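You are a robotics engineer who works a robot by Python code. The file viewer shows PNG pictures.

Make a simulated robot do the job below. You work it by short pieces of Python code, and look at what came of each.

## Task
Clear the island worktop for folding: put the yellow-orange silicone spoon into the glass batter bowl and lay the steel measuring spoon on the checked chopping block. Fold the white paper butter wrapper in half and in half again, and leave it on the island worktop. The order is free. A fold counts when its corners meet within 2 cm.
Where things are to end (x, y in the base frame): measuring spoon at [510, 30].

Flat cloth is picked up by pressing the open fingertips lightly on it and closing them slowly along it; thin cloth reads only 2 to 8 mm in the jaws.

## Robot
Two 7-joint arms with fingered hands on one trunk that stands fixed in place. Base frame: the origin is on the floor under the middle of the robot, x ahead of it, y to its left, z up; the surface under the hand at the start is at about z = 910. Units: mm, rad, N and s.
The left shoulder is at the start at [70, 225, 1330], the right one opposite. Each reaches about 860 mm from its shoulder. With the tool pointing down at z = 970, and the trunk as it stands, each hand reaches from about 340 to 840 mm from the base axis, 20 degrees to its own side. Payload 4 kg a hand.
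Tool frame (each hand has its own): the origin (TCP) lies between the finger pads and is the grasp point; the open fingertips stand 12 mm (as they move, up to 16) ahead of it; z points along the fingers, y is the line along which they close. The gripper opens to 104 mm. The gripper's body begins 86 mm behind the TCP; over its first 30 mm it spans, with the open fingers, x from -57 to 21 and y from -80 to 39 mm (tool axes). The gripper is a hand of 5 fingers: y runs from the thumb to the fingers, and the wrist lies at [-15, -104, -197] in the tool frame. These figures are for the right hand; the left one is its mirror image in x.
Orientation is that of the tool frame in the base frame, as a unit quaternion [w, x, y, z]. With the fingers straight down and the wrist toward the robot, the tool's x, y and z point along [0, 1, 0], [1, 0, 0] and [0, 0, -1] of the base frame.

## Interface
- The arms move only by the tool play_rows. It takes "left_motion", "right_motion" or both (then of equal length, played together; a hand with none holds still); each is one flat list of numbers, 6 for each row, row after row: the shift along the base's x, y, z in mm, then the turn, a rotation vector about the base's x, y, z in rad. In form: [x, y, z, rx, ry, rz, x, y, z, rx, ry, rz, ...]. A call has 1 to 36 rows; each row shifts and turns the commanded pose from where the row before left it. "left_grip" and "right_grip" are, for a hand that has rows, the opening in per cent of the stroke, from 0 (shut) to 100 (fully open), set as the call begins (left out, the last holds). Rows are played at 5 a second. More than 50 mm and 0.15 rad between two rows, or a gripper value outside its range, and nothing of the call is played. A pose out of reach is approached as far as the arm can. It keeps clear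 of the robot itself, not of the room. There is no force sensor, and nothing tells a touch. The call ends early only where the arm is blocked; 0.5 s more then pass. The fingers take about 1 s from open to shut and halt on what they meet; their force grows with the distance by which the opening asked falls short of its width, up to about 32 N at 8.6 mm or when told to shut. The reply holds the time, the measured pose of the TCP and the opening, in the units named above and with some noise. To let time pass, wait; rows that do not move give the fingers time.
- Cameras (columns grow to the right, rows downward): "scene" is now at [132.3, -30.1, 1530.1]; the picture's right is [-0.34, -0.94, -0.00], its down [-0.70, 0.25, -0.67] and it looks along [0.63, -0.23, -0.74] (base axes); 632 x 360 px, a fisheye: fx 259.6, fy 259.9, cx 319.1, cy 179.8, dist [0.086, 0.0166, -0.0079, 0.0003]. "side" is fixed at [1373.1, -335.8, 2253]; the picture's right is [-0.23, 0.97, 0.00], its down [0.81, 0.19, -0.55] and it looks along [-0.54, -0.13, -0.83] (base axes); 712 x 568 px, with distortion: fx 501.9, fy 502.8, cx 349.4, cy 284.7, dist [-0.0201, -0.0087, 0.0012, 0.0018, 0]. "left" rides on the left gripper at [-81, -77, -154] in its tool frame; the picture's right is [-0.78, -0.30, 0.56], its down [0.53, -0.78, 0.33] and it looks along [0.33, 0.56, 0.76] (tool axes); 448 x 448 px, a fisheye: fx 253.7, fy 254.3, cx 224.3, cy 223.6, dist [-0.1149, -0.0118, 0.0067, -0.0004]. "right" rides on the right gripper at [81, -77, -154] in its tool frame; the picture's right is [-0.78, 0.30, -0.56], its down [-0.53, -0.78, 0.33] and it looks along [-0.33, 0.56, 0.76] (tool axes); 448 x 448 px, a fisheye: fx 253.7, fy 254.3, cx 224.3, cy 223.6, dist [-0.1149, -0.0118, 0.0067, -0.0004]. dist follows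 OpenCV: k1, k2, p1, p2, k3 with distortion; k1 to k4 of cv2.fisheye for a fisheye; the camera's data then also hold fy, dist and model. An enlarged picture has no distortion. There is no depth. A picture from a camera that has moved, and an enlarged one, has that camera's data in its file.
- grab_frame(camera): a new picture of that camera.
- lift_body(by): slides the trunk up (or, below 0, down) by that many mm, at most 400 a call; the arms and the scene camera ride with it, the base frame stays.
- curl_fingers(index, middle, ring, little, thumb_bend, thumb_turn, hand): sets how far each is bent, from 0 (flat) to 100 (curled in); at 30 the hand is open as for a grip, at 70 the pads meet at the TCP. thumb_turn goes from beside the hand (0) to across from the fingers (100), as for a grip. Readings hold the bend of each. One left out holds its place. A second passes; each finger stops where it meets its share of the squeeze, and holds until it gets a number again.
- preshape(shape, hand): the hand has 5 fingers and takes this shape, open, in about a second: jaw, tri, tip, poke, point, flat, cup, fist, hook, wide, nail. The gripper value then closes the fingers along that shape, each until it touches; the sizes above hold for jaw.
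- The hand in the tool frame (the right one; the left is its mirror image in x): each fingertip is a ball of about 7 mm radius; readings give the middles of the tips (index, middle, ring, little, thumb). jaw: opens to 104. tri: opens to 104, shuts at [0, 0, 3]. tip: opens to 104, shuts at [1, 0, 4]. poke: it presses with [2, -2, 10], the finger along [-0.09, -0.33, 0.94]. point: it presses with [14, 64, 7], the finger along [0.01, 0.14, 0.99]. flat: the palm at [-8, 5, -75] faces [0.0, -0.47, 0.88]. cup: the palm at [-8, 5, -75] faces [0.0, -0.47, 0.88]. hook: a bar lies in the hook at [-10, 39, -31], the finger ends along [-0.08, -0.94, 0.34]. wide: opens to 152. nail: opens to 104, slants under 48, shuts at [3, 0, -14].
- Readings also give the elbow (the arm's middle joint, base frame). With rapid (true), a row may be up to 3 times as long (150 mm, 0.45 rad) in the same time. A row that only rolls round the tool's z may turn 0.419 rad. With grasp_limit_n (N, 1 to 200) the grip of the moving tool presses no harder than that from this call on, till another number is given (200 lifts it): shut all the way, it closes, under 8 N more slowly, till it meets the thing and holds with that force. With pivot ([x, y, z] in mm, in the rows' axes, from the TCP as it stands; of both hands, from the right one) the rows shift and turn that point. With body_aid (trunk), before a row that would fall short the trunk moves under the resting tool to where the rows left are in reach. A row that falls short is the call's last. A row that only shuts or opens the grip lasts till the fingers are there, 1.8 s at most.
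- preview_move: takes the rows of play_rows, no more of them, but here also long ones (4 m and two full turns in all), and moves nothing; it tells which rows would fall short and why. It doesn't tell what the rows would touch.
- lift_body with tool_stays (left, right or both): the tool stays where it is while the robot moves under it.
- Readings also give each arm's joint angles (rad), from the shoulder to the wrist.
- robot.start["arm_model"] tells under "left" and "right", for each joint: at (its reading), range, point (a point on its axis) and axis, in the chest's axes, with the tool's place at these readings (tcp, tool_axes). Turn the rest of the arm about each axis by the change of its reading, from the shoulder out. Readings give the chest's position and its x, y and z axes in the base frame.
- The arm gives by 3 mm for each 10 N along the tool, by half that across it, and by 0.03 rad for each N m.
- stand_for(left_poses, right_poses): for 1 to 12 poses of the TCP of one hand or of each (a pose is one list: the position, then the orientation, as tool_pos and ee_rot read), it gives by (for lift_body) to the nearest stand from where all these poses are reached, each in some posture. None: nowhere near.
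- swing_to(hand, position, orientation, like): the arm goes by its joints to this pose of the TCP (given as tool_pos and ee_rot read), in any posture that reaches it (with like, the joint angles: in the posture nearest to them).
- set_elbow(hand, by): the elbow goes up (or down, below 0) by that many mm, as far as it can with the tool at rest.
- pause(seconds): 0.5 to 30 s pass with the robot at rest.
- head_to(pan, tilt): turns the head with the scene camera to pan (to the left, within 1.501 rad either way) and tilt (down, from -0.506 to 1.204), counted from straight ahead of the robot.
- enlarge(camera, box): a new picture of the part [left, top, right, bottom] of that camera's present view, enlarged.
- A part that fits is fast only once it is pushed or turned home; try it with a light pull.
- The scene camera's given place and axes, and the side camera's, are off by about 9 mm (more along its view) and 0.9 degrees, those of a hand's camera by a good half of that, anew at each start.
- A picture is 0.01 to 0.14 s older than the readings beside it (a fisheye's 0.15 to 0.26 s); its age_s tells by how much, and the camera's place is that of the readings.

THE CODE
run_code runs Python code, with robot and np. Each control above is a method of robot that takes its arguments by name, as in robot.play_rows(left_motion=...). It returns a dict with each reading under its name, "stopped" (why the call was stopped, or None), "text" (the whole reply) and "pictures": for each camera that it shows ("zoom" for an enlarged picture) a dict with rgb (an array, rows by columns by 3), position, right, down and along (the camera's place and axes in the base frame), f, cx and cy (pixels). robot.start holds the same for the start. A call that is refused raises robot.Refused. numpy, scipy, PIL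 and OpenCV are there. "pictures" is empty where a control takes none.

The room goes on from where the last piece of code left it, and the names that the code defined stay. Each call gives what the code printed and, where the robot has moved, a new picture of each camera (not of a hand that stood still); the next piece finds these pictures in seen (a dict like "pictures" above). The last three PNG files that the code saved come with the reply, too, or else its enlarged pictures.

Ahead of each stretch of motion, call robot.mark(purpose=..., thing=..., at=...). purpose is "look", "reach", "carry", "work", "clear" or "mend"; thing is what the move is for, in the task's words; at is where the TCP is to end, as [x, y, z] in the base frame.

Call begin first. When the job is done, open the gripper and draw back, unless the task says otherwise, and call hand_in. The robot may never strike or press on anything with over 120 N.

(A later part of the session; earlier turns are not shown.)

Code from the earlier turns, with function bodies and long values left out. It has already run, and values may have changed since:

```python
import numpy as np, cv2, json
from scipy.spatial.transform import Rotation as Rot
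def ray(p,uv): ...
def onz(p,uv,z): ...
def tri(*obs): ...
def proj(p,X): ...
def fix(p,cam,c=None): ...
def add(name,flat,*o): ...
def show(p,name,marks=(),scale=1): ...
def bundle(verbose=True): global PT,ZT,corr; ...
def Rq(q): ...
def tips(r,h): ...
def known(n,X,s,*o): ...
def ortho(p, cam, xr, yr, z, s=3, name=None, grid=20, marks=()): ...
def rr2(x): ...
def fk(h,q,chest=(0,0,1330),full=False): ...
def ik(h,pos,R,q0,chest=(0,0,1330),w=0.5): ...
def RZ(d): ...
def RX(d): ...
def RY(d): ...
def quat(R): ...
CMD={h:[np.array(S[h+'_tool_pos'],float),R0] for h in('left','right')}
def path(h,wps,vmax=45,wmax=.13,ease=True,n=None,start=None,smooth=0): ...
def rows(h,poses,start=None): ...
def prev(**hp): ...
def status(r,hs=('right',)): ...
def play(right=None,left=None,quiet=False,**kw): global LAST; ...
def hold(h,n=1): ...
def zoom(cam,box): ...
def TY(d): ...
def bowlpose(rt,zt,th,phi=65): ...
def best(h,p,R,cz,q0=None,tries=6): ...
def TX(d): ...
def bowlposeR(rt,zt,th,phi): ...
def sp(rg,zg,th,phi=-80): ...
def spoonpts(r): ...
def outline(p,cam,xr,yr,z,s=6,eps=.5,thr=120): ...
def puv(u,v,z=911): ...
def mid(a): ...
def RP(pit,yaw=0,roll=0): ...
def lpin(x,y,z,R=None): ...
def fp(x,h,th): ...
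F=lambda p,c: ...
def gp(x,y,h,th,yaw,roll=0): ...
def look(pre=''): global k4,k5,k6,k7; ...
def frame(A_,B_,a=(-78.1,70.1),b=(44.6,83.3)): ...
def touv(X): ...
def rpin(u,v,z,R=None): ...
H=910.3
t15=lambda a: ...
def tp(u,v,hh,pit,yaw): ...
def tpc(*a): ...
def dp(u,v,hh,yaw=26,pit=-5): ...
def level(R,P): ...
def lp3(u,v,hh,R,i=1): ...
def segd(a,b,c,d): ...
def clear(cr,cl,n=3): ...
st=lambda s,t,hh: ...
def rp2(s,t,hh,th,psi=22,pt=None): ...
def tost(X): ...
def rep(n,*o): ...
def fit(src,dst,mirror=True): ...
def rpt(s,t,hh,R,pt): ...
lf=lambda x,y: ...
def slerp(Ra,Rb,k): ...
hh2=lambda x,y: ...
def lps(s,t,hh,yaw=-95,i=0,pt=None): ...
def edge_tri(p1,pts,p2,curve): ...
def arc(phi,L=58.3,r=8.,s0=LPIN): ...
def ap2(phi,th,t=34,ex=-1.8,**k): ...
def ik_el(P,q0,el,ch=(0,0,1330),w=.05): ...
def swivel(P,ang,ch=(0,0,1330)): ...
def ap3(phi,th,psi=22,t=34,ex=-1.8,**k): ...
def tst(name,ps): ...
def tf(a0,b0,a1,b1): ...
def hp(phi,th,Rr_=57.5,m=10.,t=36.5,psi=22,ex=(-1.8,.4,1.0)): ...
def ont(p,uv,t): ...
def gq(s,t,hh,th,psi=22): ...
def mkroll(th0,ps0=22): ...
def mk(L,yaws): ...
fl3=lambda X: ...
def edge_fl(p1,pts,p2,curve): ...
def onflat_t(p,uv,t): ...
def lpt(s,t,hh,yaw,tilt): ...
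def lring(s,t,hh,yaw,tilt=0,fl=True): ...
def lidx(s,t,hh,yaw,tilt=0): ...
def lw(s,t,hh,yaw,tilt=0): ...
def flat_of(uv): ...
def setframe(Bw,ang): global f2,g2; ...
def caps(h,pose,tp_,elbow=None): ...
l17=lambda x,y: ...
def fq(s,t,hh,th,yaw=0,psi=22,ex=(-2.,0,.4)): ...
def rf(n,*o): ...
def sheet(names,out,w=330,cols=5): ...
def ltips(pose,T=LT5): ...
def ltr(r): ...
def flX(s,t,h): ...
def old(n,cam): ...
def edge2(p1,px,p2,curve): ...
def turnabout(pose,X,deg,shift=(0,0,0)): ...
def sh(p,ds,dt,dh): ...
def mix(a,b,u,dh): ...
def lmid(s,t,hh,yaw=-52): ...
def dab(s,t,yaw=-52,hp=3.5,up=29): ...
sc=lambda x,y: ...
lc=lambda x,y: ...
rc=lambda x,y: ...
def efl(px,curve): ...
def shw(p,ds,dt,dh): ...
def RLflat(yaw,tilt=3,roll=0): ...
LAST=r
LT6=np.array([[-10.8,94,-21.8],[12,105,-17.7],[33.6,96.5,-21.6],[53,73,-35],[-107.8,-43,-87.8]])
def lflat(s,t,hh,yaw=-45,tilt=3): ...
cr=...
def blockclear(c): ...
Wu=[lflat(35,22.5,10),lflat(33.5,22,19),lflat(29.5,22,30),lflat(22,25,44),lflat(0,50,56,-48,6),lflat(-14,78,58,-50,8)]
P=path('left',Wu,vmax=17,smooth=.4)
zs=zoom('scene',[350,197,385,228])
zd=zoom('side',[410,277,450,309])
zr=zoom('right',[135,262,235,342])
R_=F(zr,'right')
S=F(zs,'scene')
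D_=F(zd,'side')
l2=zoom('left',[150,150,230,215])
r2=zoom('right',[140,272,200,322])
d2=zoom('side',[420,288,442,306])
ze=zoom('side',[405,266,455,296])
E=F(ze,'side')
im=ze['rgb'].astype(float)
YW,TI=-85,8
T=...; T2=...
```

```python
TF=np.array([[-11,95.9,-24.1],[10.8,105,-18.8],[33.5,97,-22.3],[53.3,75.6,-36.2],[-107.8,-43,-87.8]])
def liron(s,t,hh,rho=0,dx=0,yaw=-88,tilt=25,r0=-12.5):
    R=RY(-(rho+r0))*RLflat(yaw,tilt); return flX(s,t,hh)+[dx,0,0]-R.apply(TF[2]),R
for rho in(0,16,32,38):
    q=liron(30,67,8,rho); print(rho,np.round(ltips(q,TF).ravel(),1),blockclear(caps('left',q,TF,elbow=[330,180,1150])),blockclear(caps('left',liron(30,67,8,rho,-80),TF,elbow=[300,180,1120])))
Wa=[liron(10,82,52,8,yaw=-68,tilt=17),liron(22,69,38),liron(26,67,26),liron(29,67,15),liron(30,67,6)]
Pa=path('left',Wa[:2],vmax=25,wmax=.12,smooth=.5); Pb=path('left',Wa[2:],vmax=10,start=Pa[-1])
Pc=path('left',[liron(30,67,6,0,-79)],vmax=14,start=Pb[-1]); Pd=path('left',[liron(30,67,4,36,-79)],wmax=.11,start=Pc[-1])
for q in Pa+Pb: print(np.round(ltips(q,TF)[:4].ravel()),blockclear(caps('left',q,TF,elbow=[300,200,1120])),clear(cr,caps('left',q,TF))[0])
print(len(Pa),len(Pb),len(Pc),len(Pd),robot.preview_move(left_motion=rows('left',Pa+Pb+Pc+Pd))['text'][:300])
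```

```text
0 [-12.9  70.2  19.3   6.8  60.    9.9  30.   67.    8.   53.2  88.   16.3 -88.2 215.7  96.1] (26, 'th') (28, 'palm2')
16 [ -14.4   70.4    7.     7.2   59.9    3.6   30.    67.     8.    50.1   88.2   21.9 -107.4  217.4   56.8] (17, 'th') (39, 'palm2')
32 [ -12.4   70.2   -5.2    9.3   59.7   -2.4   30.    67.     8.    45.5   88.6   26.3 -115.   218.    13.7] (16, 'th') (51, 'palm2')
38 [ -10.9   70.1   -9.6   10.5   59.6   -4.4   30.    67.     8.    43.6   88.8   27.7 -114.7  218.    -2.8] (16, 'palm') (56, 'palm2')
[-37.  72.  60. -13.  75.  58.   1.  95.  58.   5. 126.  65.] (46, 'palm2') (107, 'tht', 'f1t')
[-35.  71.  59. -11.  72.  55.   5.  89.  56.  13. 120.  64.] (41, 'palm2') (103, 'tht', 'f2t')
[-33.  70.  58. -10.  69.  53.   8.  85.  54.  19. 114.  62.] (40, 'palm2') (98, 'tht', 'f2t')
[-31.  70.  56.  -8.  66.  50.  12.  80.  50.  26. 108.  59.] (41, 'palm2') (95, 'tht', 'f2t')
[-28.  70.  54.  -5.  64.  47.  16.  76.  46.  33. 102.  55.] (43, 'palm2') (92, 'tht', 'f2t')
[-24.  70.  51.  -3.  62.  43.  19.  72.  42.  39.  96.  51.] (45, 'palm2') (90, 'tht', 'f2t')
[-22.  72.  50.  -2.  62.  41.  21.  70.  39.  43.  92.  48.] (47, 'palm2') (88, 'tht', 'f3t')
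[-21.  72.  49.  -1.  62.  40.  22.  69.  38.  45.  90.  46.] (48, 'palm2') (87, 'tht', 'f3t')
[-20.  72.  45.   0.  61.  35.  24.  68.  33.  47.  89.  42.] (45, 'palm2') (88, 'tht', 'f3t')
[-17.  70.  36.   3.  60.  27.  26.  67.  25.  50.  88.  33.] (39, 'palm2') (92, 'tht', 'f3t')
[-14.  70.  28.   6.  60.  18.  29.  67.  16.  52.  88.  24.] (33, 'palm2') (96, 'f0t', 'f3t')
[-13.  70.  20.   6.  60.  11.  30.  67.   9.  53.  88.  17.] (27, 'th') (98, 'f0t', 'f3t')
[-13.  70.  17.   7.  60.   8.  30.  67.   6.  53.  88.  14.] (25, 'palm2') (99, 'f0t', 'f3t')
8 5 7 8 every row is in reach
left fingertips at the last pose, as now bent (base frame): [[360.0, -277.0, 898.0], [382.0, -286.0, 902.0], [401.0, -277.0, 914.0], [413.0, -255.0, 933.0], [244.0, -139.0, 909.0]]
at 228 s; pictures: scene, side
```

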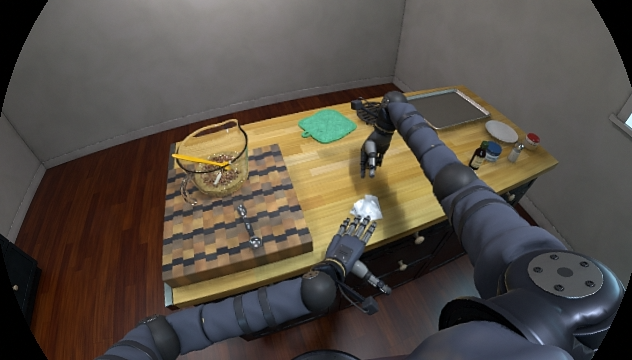

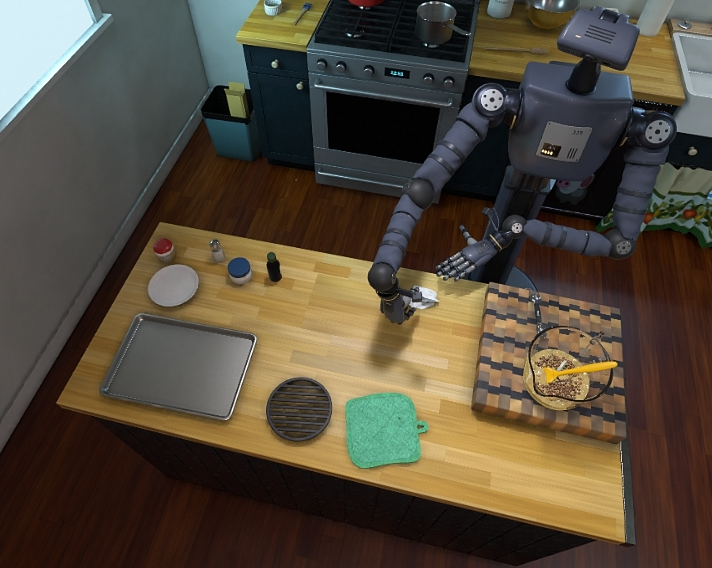

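```python
Pa=path('left',[liron(10,82,52,8,yaw=-68,tilt=17),liron(23,68,38),liron(24.5,67,26)],vmax=25,wmax=.12,smooth=.5)
Pb=[liron(25.5,67,21.5),liron(29.3,67,16),liron(31.5,67,10.5),liron(32,67,6),liron(32,67,5.5),liron(32,67,5.5)]
robot.mark(purpose='reach',thing='white paper butter wrapper',at=[float(v) for v in Pb[-1][0]])
r=play(left=Pa+Pb,grasp_limit_n=200); print(np.round(ltr(r),1))
zs=zoom('scene',[345,193,385,230]); zd=zoom('side',[410,277,450,309]); zl=zoom('left',[150,120,250,220])
```

```text
t 231.0 stopped None chest [-0.1, -0.3, 1330.1]
left [440.4, -181.3, 897.5] err [0.2 0.9 0.6] rot [0.  0.1 0.2] w 165.5 bend [1.0, 1.0, 0.0, 0.0, 5.0, 3.0]
   q [1.101, -0.024, -1.677, 1.068, 1.784, -0.745, -0.613] elbow [363.7, 199.6, 1177.6]
   tips [[-10.8, 94.5, -22.7], [11.5, 105.4, -18.0], [32.3, 97.2, -21.4], [53.3, 75.6, -36.2], [-107.8, -43.0, -87.8]]
[[-10.4  72.4  15.9]
 [ 10.   60.5   7. ]
 [ 31.3  67.8   5.4]
 [ 55.8  89.1  14.3]
 [-85.9 216.4  94.3]]
at 231 s; pictures: scene, left, side, 757_zoom.png, 758_zoom.png, 759_zoom.png
```

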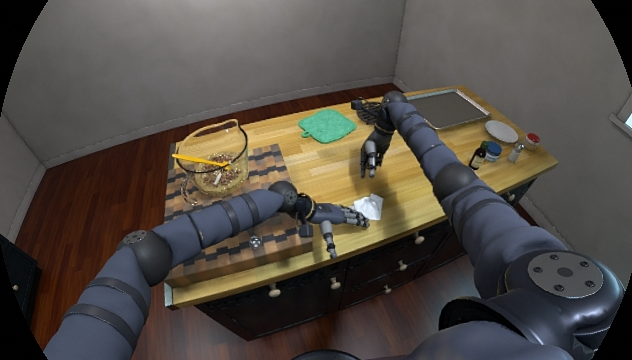

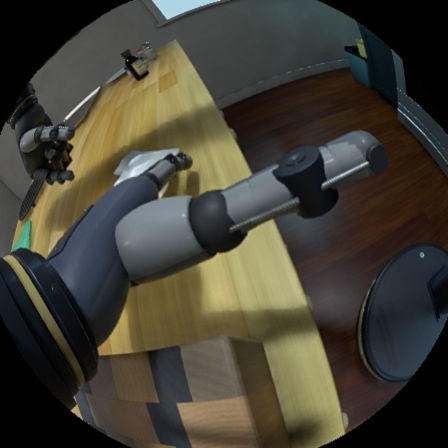

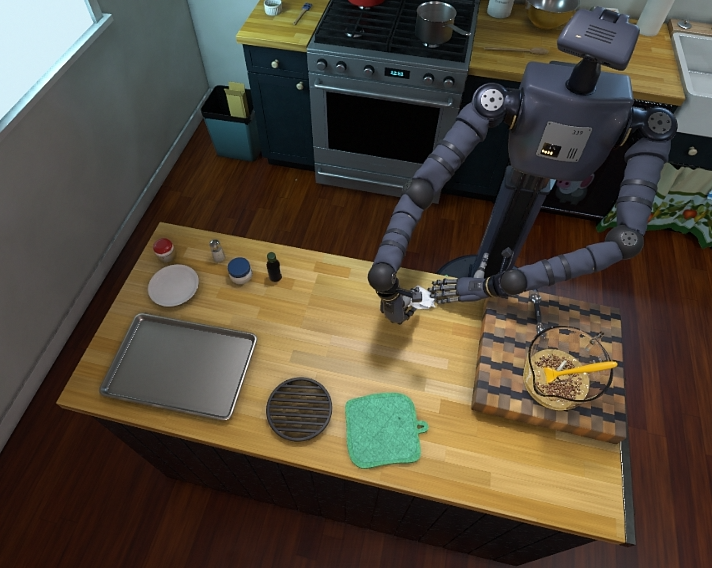

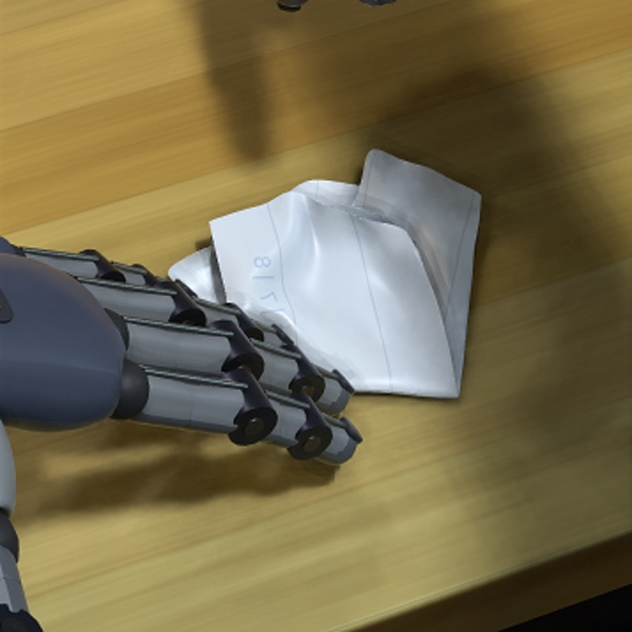

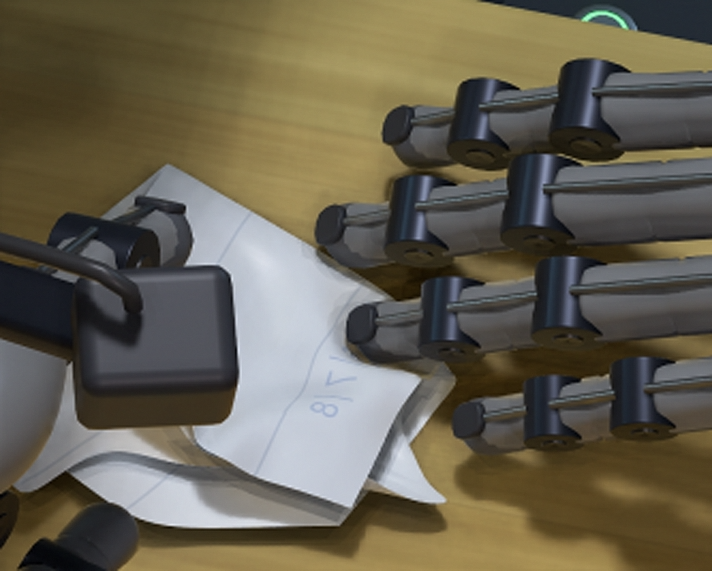

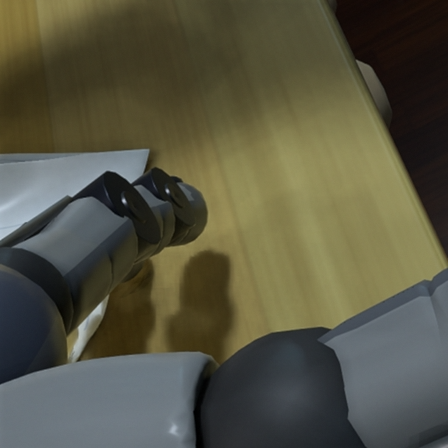

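```python
S=F(zs,'scene'); D_=F(zd,'side'); L_=F(zl,'left')
rf('A',(S,(209,220)),(D_,(352,508)))
print('B',fl3(onz(D_,(341,525),H+2)))
rf('closed',(S,(458,397)),(D_,(167,163)),(L_,(149,149)))
rf('line2 hinge',(S,(391,394)),(D_,(251,211)))
rf('8',(S,(262,263)),(D_,(324,407)))
rf('7',(S,(268,297)),(D_,(337,377)))
rf('tip',(S,(168,271)),(D_,(444,501)))
rf('line front',(S,(266,203)),(D_,(254,473)))
print('base rear',fl3(onz(D_,(456,379),H+2)),'hinge',fl3(onz(D_,(390,300),H+3)),'ridge',[fl3(onz(D_,(420,379),H+h)) for h in(8,14)])
zr=zoom('right',[135,262,235,342]); d2=zoom('side',[424,288,444,304])
```

```text
A flat [79.5 60.3 13.6] world [96.  65.6 13.6] [0.3 0.3]
B [76.8 59.7  2. ]
closed flat [-6.1 18.7  1. ] world [14.1 17.   1. ] [0.7 0.6 1. ]
line2 hinge flat [ 3.  36.9  1.7] world [21.7 35.9  1.7] [0. 0.]
8 flat [56.8 53.4 14. ] world [73.9 56.9 14. ] [0.1 0.1]
7 flat [46.7 56.3  9.9] world [63.6 58.9  9.9] [0.2 0.2]
tip flat [71.1 79.4  6.9] world [86.  84.   6.9] [0.1 0.1]
line front flat [76.1 40.5 16.1] world [94.2 45.6 16.1] [0.2 0.2]
base rear [38.4 81.1  2. ] hinge [21.8 66.5  3. ] ridge [array([43.4, 73.1,  8. ]), array([47.3, 72.5, 14. ])]
at 231 s; pictures: 761_zoom.png, 762_zoom.png
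```

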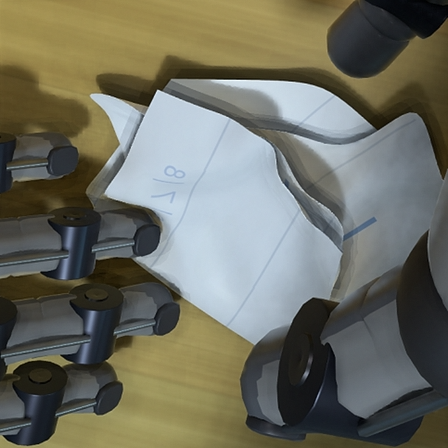

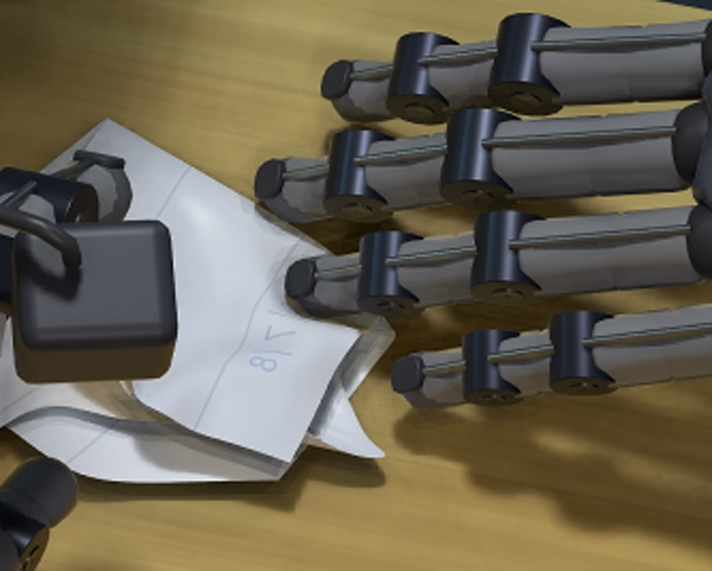

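```python
RI=np.array([2.1,5.3,3.5])
def ridx(X,th=125,yaw=-8,psi=22): R=RZ(yaw)*RY(th)*RZ(psi)*RP(90); return np.array(X,float)-R.apply(RI),R
def lrw(X,rho=0,yaw=-88,tilt=25,r0=-12.5): R=RY(-(rho+r0))*RLflat(yaw,tilt); return np.array(X,float)-R.apply(TF[2]),R
RT=np.array(LAST['right_fingertips'],float)
Xl=flX(32,67,5.5); print(np.round(lrw(Xl)[0]-CMD['left'][0],2))
Wr=[ridx(flX(72,46,48),129),ridx(flX(50,60,32),125),ridx(flX(48.5,61.5,20),125)]
Pr=path('right',Wr,vmax=22,smooth=.5)+[ridx(flX(49,61.5,15)),ridx(flX(50,61,10)),ridx(flX(50.5,61,6.5)),ridx(flX(50.5,61,6)),ridx(flX(50.5,61,6))]
cl=caps('left',tuple(CMD['left']),TF,LAST['left_elbow'])
for q in Pr: 
    c=caps('right',q,RT); print(np.round(fl3(q[0]+q[1].apply(RI))),np.round(fl3(q[0]+q[1].apply(RT[4]))),clear(c,cl))
Xr=flX(50.5,61,6)
def slide(u,xl=386.0,ang=18.4):
    pl=Xl+u*np.array([xl-Xl[0],0,0]); pr_=pl+RZ(ang*u).apply(Xr-Xl); return pl,pr_
us=np.cumsum([.5,1,1,1,1,1,1,.8,.4]); us/=us[-1]
PL=[lrw(slide(u)[0],rho=8*u) for u in us]; PRr=[ridx(slide(u)[1],125-5*u) for u in us]
print(np.round(slide(1),1))
for a,b in zip(PL,PRr): print(clear(caps('right',b,RT),caps('left',a,TF)))
n=len(Pr)
print(robot.preview_move(right_motion=rows('right',Pr+PRr),left_motion=rows('left',hold('left',n)+PL))['text'][:400])
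```

```text
[0. 0. 0.]
[114.  16.  59.] [ 71.  17. 100.] [(88, 'f0t', 'f3t'), (94, 'f0t', 'f2t'), (95, 'tht', 'f3t')]
[99. 26. 55.] [55. 28. 94.] [(70, 'f0t', 'f3t'), (77, 'f0t', 'f2t'), (82, 'f0t', 'f3')]
[84. 37. 51.] [39. 39. 88.] [(54, 'f0t', 'f3t'), (60, 'f0t', 'f2t'), (67, 'f0t', 'f3')]
[70. 47. 46.] [23. 49. 81.] [(38, 'f0t', 'f3t'), (43, 'f0t', 'f2t'), (53, 'f0t', 'f3')]
[57. 56. 37.] [ 8. 58. 69.] [(24, 'f0t', 'f3t'), (25, 'f0t', 'f2t'), (38, 'f0t', 'f1t')]
[49. 61. 26.] [-0. 63. 58.] [(11, 'f0t', 'f2t'), (15, 'f0t', 'f3t'), (24, 'tht', 'f0t')]
[48. 62. 20.] [-1. 64. 52.] [(6, 'f0t', 'f2t'), (12, 'f0t', 'f3t'), (17, 'tht', 'f0t')]
[49. 62. 15.] [-0. 64. 47.] [(4, 'f0t', 'f2t'), (11, 'f0t', 'f3t'), (13, 'tht', 'f0t')]
[50. 61. 10.] [ 1. 64. 42.] [(4, 'f0t', 'f2t'), (10, 'tht', 'f0t'), (12, 'f0t', 'f3t')]
[50. 61.  6.] [ 1. 64. 38.] [(3, 'f0t', 'f2t'), (8, 'tht', 'f0t'), (10, 'tht', 'f1t')]
[50. 61.  6.] [ 1. 64. 38.] [(3, 'f0t', 'f2t'), (7, 'tht', 'f0t'), (9, 'tht', 'f1t')]
[50. 61.  6.] [ 1. 64. 38.] [(3, 'f0t', 'f2t'), (7, 'tht', 'f0t'), (9, 'tht', 'f1t')]
[[ 386.  -276.7  915.8]
 [ 405.4 -274.9  916.3]]
[(3, 'f0t', 'f2t'), (7, 'tht', 'f0t'), (9, 'tht', 'f1t')]
[(3, 'f0t', 'f2t'), (7, 'tht', 'f0t'), (8, 'tht', 'f1t')]
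[(3, 'f0t', 'f2t'), (7, 'tht', 'f0t'), (8, 'tht', 'f1t')]
[(3, 'f0t', 'f2t'), (7, 'tht', 'f0t'), (7, 'tht', 'f1t')]
[(3, 'f0t', 'f2t'), (6, 'tht', 'f0t'), (7, 'tht', 'f1t')]
[(3, 'f0t', 'f2t'), (6, 'tht', 'f0t'), (6, 'tht', 'f1t')]
[(3, 'f0t', 'f2t'), (6, 'tht', 'f0t'), (6, 'tht', 'f1t')]
[(3, 'f0t', 'f2t'), (6, 'tht', 'f0t'), (6, 'tht', 'f1t')]
[(3, 'f0t', 'f2t'), (5, 'tht', 'f1t'), (6, 'tht', 'f0t')]
every row is in reach
left fingertips at the last pose, as now bent (base frame): [[342.0, -277.0, 919.0], [364.0, -286.0, 913.0], [385.0, -277.0, 916.0], [406.0, -255.0, 926.0], [245.0, -139.0, 985.0]]
right fingertips at the last pose, as now bent (base frame): [[407.0, -275.0, 916.0], [416.0, -307.0, 961.0], [413.0, -324.0, 962.0], [411.0, -337.0, 964.0], [355.0, -276.0, 944.0]]
at 231 s; pictures: scene, side
```

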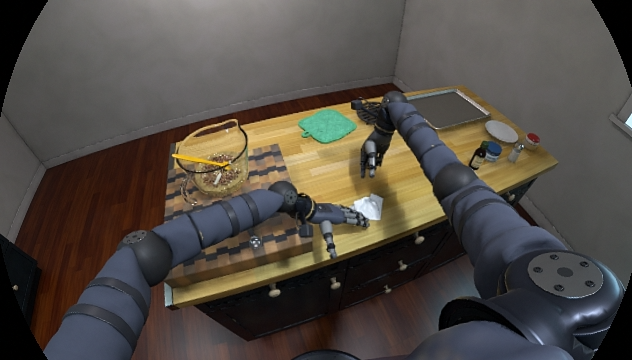

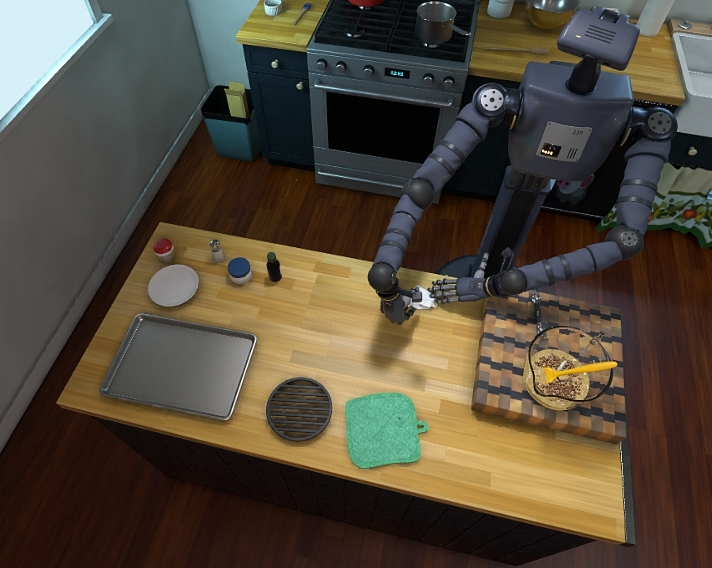

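```python
Wr=[ridx(flX(72,46,48),130),ridx(flX(50,60,32),128),ridx(flX(48,61.5,20),128)]
Pr=path('right',Wr,vmax=22,smooth=.5)+[ridx(flX(48.5,61.5,15),128),ridx(flX(49.5,61,10),128),ridx(flX(50,61,7),128),ridx(flX(50,61,6.5),128),ridx(flX(50,61,6.5),128)]
robot.mark(purpose='reach',thing='white paper butter wrapper',at=[float(v) for v in Pr[-1][0]])
r=play(right=Pr,left=hold('left',1))
def rtr(r):
    R=Rot.from_quat(np.roll(r['right_ee_rot'],-1)); return np.array([fl3(np.array(r['right_tool_pos'])+R.apply(t)) for t in r['right_fingertips']])
print(np.round(ltr(r),1),np.round(rtr(r),1))
zs=zoom('scene',[345,193,385,230]); zd=zoom('side',[410,277,450,309]); zr=zoom('right',[150,200,290,340])
```

```text
t 233.5 stopped None chest [-0.3, -0.2, 1330.1]
right [499.3, -284.9, 921.5] err [ 1.9 -0.9 -0.5] rot [0.  0.1 0.2] w 42.7 bend [71.0, 95.0, 96.0, 97.0, 36.0, 100.0]
   q [0.464, 0.635, -0.33, 1.419, 0.995, -1.599, 0.565] elbow [207.5, -417.7, 1099.1]
   tips [[2.0, 2.8, 2.5], [-8.7, -6.2, -49.5], [-25.4, -7.2, -57.2], [-36.0, -8.1, -63.3], [-6.4, -52.8, 2.4]]
left [440.4, -181.0, 897.5] err [0.2 1.2 0.6] rot [ 0.  -0.   0.2] w 165.5 bend [1.0, 1.0, 0.0, 0.0, 5.0, 3.0]
   q [1.101, -0.023, -1.677, 1.07, 1.784, -0.744, -0.613] elbow [363.2, 197.2, 1180.5]
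   tips [[-10.8, 94.5, -22.7], [11.5, 105.4, -18.0], [33.5, 96.2, -23.6], [53.3, 75.6, -36.2], [-107.8, -43.0, -87.8]]
[[-10.4  72.7  15.9]
 [  9.9  60.8   7. ]
 [ 32.9  69.2   7.3]
 [ 55.7  89.4  14.4]
 [-86.2 216.7  94.2]] [[50.3 59.8  8.2]
 [63.6 26.7 48.6]
 [59.4  8.9 49.9]
 [57.1 -3.1 51.8]
 [ 4.  62.1 40.2]]
at 234 s; pictures: scene, right, side, 766_zoom.png, 767_zoom.png, 768_zoom.png
```

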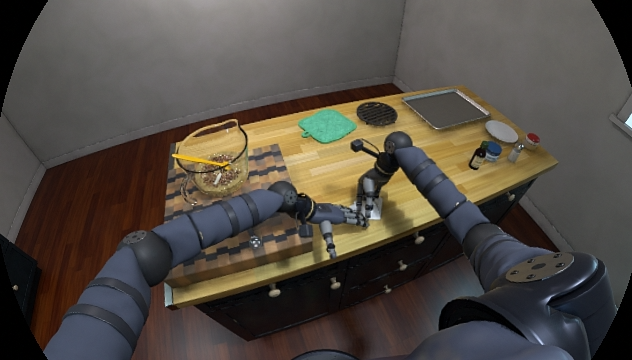

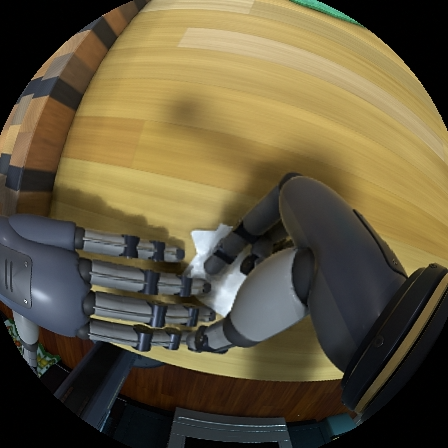

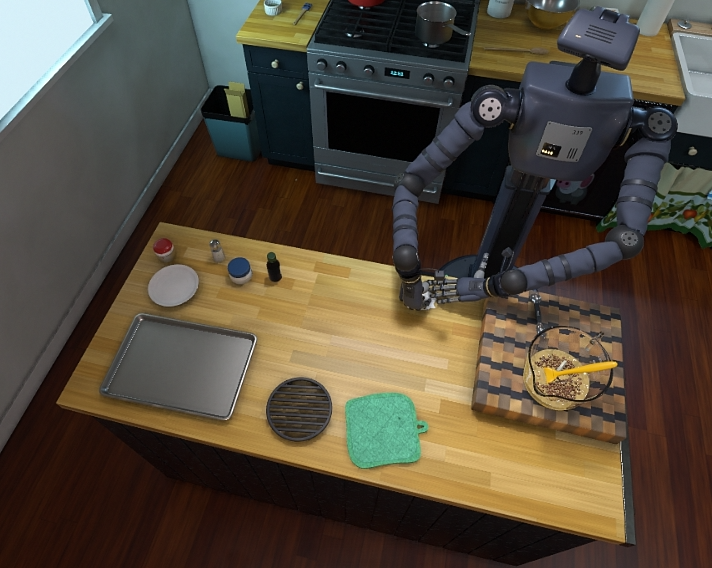

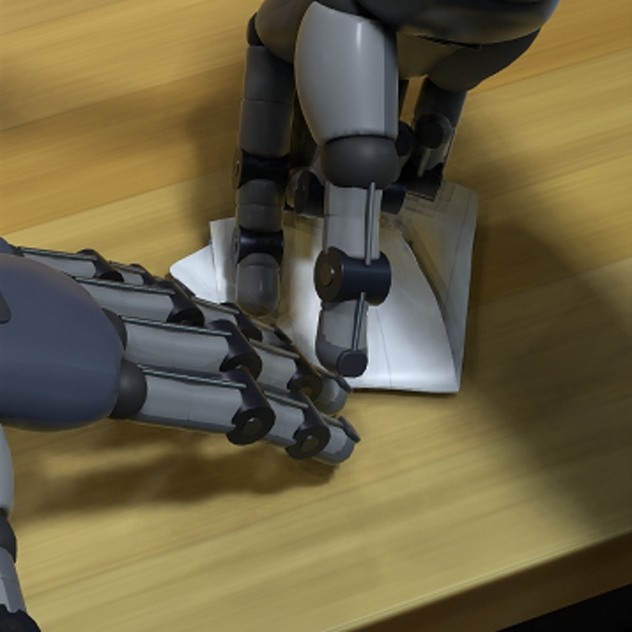

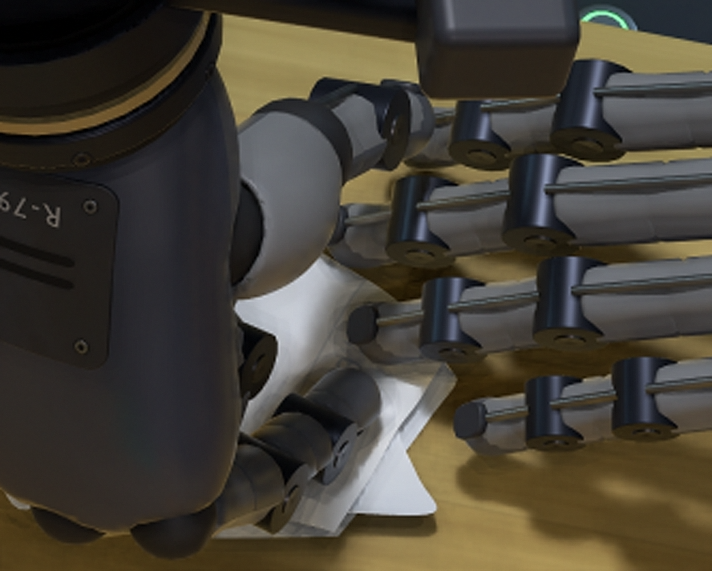

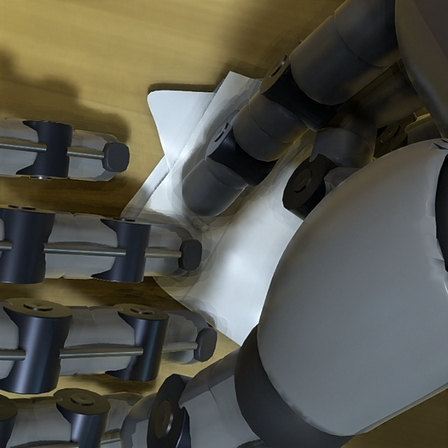

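```python
Xr=flX(50,61,6.5)
us=np.cumsum([.35,.8,1,1,1,1,1,1,.7,.35,0]); us/=us[-1]
PL=[lrw(slide(u,385.5)[0],rho=np.interp(u,[0,.1,.8,1],[0,-3,-3,2])) for u in us]; PRr=[ridx(slide(u,385.5)[1],128) for u in us]
robot.mark(purpose='work',thing='white paper butter wrapper',at=[float(v) for v in PL[-1][0]])
r=play(right=PRr,left=PL)
def wtips(r,h):
    R=Rot.from_quat(np.roll(r[h+'_ee_rot'],-1)); return np.array([np.array(r[h+'_tool_pos'])+R.apply(t)-[0,0,H] for t in r[h+'_fingertips']])
print(np.round(wtips(r,'left')[:4],1),np.round(wtips(r,'right')[0],1))
zs=zoom('scene',[355,215,400,257]); zd=zoom('side',[412,262,452,294]); zr=zoom('right',[150,200,290,340]); zl=zoom('left',[140,120,240,220])
show(zs,'a.png'); show(zl,'b.png'); show(zr,'c.png')
```

```text
t 236.0 stopped None chest [-0.5, -1.3, 1329.5]
right [403.8, -279.2, 922.7] err [ 2.5 -1.2  0.7] rot [-0.1  0.1  0.2] w 42.9 bend [71.0, 95.0, 96.0, 97.0, 36.0, 100.0]
   q [0.133, 0.785, -0.225, 1.808, 1.065, -1.553, 0.716] elbow [121.4, -451.7, 1096.7]
   tips [[2.5, 5.1, 3.3], [-8.7, -6.2, -49.5], [-25.4, -7.2, -57.2], [-36.0, -8.1, -63.3], [-6.4, -52.8, 2.4]]
left [345.0, -183.0, 894.8] err [ 0.7 -0.8 -0.6] rot [-0.2  0.   0. ] w 165.5 bend [1.0, 1.0, 0.0, 0.0, 5.0, 3.0]
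   q [1.176, 0.045, -1.902, 1.482, 1.421, -0.515, -0.061] elbow [374.7, 220.1, 1194.1]
   tips [[-10.8, 94.5, -22.7], [11.5, 105.4, -18.0], [33.5, 96.2, -23.6], [53.3, 75.6, -36.2], [-107.8, -43.0, -87.8]]
[[ 342.7 -276.4   13.5]
 [ 364.3 -286.7    5.4]
 [ 386.5 -276.5    6.4]
 [ 407.3 -254.5   14.1]] [ 407.  -276.1    7.6]
at 236 s; pictures: scene, right, left, side, a.png, b.png, c.png
```

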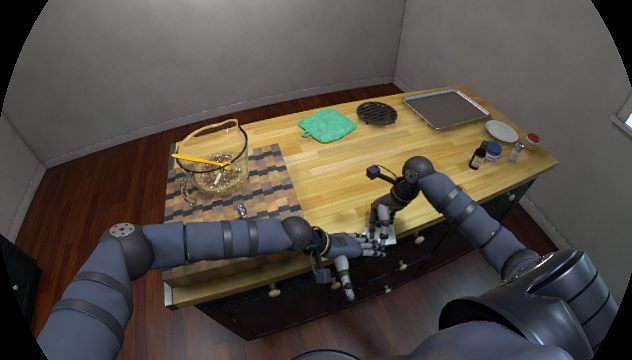

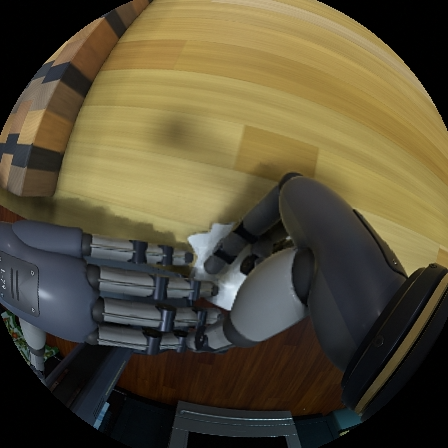

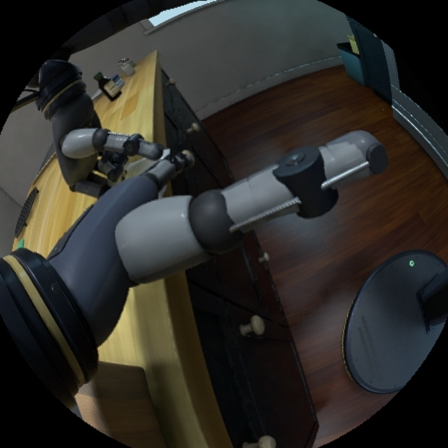

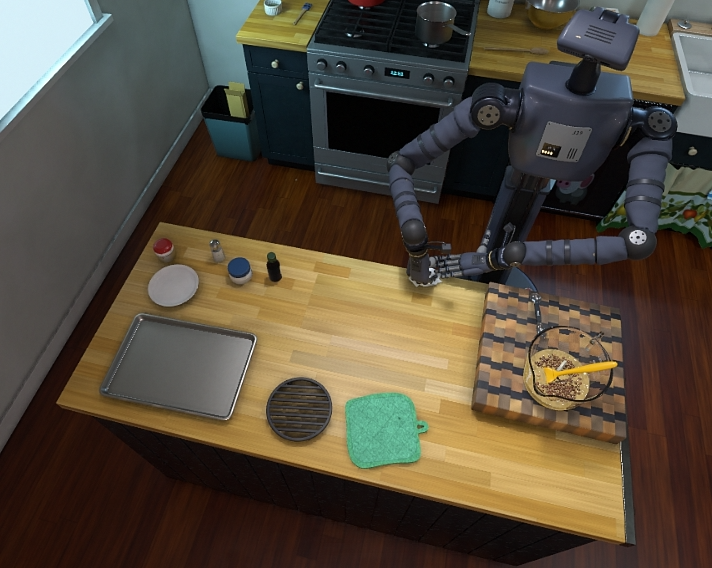

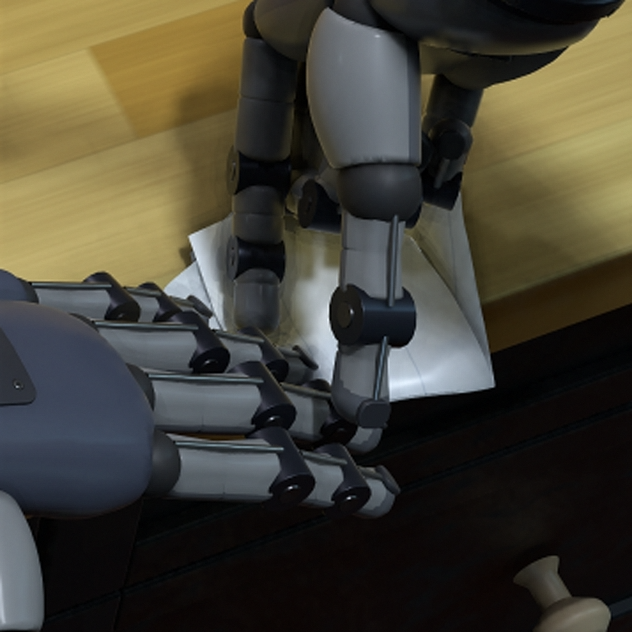

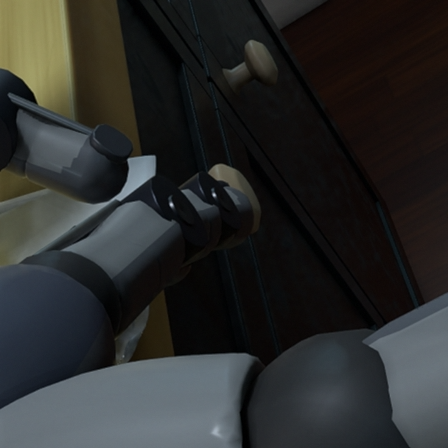

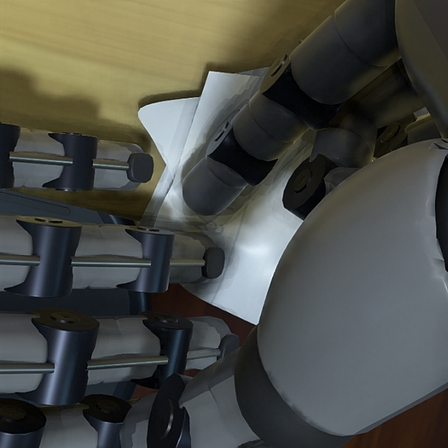

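```python
S=F(zs,'scene'); R_=F(zr,'right'); L_=F(zl,'left')
rep('closed',(S,(494,387)),(L_,(156,156)))
rep('A',(S,(189,235)),(R_,(208,71)))
for uv in[(183,287),(212,305),(257,326)]: print('hinge',np.round(onz(R_,uv,H+1),1))
print('line2',np.round(onz(S,(424,396),H+1),1))
print('edge scene',[np.round(onz(S,uv,H),1) for uv in[(500,300),(620,258)]],'edge right',[np.round(onz(R_,uv,H),1) for uv in[(10,190),(140,222)]],'left',[np.round(onz(L_,uv,H),1) for uv in[(75,20),(76,110)]])
z1=zoom('right',[185,265,245,325]); z2=zoom('left',[150,180,190,220])
```

```text
closed [ 364.1 -334.8  910.5] sth [-69.9  10.2   0.2] [0.8, 0.8]
A [ 434.5 -269.8  921.1] sth [ 0.5 75.2 10.8] [0.5, 0.5]
hinge [ 373.6 -276.6  911.3]
hinge [ 370.5 -285.7  911.3]
hinge [ 367.7 -299.4  911.3]
line2 [ 367.3 -313.8  911.3]
edge scene [array([ 387.6, -351.8,  910.3]), array([ 387.7, -393.7,  910.3])] edge right [array([ 388.6, -223.8,  910.3]), array([ 388.4, -260.7,  910.3])] left [array([ 386.1, -430.4,  910.3]), array([ 389.3, -379.5,  910.3])]
at 236 s; pictures: 776_zoom.png, 777_zoom.png
```

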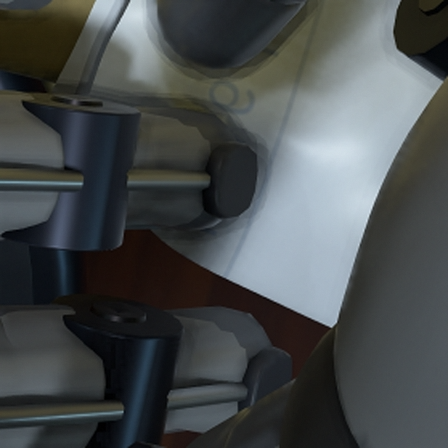

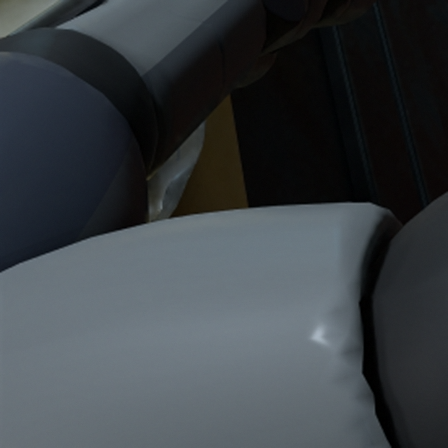

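```python
y0=slide(1,385.5)[0][1]; Xr1=slide(1,385.5)[1]
PL=[lrw([x,y0+dy,H+h],rho=rh) for x,dy,h,rh in[(382.5,.3,6,4),(378.5,.8,4.5,8),(376,1.2,1.5,12),(375,1.5,-1.5,15),(375,1.5,-3.5,16),(375,1.5,-3.5,16),(375,1.5,-3.5,16)]]
PRr=[ridx(Xr1+[-1,0,-1.5],128)]*len(PL)
r=play(right=PRr,left=PL)
print(np.round(wtips(r,'left')[:4],1),np.round(wtips(r,'right')[0],1))
zs=zoom('scene',[355,215,400,257]); zr=zoom('right',[150,200,290,340]); zl=zoom('left',[120,130,220,230])
show(zs,'a.png'); show(zl,'b.png'); show(zr,'c.png')
```

```text
t 237.4 stopped None chest [-0.8, -1.1, 1330.0]
right [400.9, -279.4, 921.6] err [ 0.6 -1.4  1.1] rot [-0.1  0.   0.3] w 41.4 bend [71.0, 95.0, 96.0, 97.0, 36.0, 100.0]
   q [0.129, 0.785, -0.225, 1.805, 1.065, -1.55, 0.714] elbow [120.4, -453.6, 1096.9]
   tips [[1.8, 3.1, 3.1], [-8.0, -6.0, -50.9], [-25.4, -7.2, -57.2], [-36.0, -8.1, -63.3], [-6.4, -52.8, 2.4]]
left [339.2, -182.7, 877.4] err [-0.7 -2.   0.3] rot [-0.  -0.2  0. ] w 165.5 bend [1.0, 1.0, 0.0, 0.0, 5.0, 3.0]
   q [1.103, 0.058, -1.918, 1.6, 0.764, -0.581, 0.347] elbow [363.4, 226.5, 1175.8]
   tips [[-10.8, 94.5, -22.7], [11.5, 105.4, -18.0], [32.1, 96.9, -23.4], [53.3, 75.6, -36.2], [-107.8, -43.0, -87.8]]
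[[ 329.9 -276.1   -5.6]
 [ 352.8 -286.5   -8.2]
 [ 372.8 -277.    -2. ]
 [ 392.4 -254.2   10.9]] [ 402.4 -276.7    7.7]
at 237 s; pictures: scene, left, side, a.png, b.png, c.png
```

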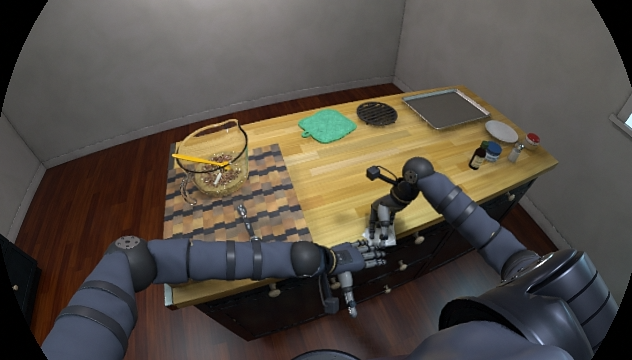

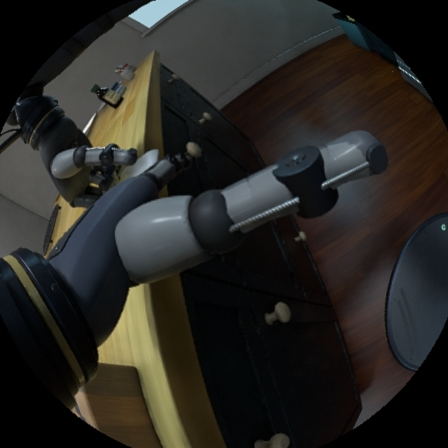

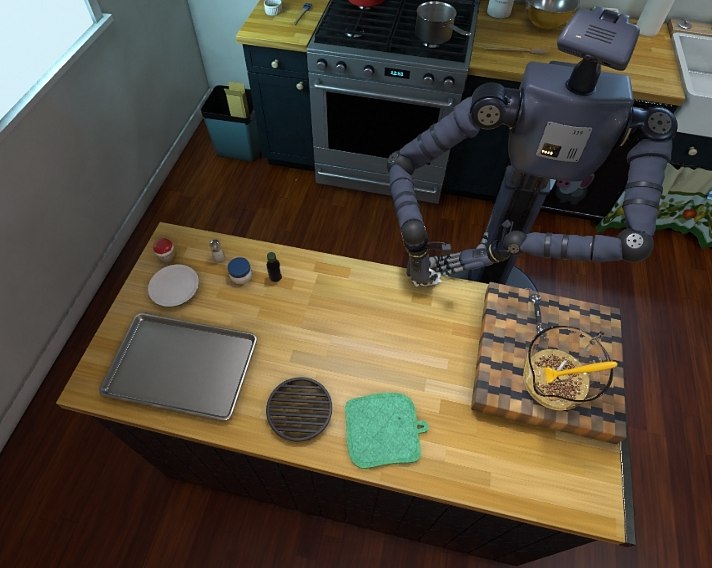

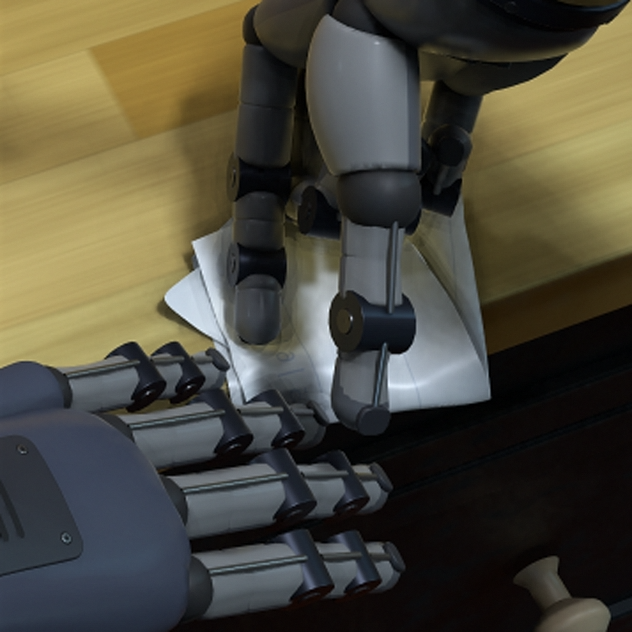

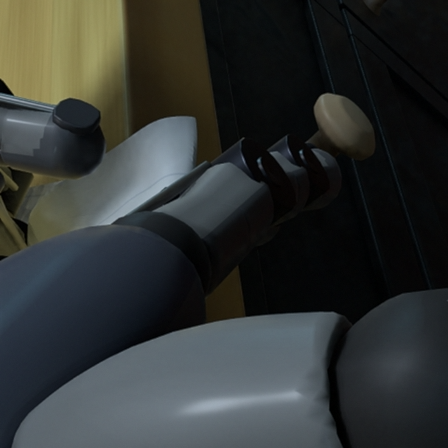

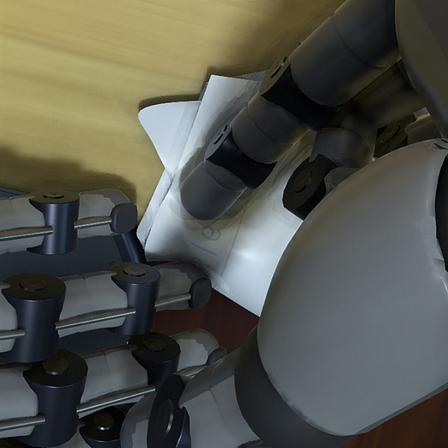

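```python
PL=[lrw([x,y0+2,H+h],rho=16) for x,h in[(376.5,-3.5),(378.3,-4),(379,-5),(379,-5),(379,-5)]]
PRr=[ridx(Xr1+[dx,0,-1.5],128) for dx in(1,3,3.5,3.5,3.5)]
r=play(right=PRr,left=PL)
print(np.round(wtips(r,'left')[:4],1),np.round(wtips(r,'right')[0],1))
zs=zoom('scene',[360,225,395,257]); zr=zoom('right',[170,230,260,320]); zl=zoom('left',[120,130,220,230])
show(zs,'a.png'); show(zl,'b.png'); show(zr,'c.png')
```

```text
t 238.5 stopped None chest [-0.8, -1.2, 1330.0]
right [406.1, -279.5, 921.4] err [ 1.3 -1.5  0.9] rot [-0.1  0.1  0.2] w 41.2 bend [71.0, 95.0, 96.0, 97.0, 36.0, 100.0]
   q [0.145, 0.778, -0.234, 1.791, 1.061, -1.553, 0.709] elbow [125.2, -454.1, 1098.3]
   tips [[1.8, 3.1, 3.1], [-8.0, -6.0, -50.9], [-25.4, -7.2, -57.2], [-36.0, -8.1, -63.3], [-6.4, -52.8, 2.4]]
left [345.0, -180.1, 877.0] err [1.1 0.1 1.4] rot [ 0.1 -0.2  0.1] w 165.5 bend [1.0, 1.0, 0.0, 0.0, 5.0, 3.0]
   q [1.11, 0.058, -1.923, 1.588, 0.785, -0.569, 0.332] elbow [359.8, 226.9, 1176.3]
   tips [[-10.8, 94.5, -22.7], [11.5, 105.4, -18.0], [32.1, 96.9, -23.4], [53.3, 75.6, -36.2], [-107.8, -43.0, -87.8]]
[[ 335.8 -273.6   -6.2]
 [ 358.7 -283.9   -8.8]
 [ 378.6 -274.4   -2.6]
 [ 398.2 -251.7   10.4]] [ 407.6 -276.8    7.5]
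at 239 s; pictures: scene, right, left, side, a.png, b.png, c.png
```

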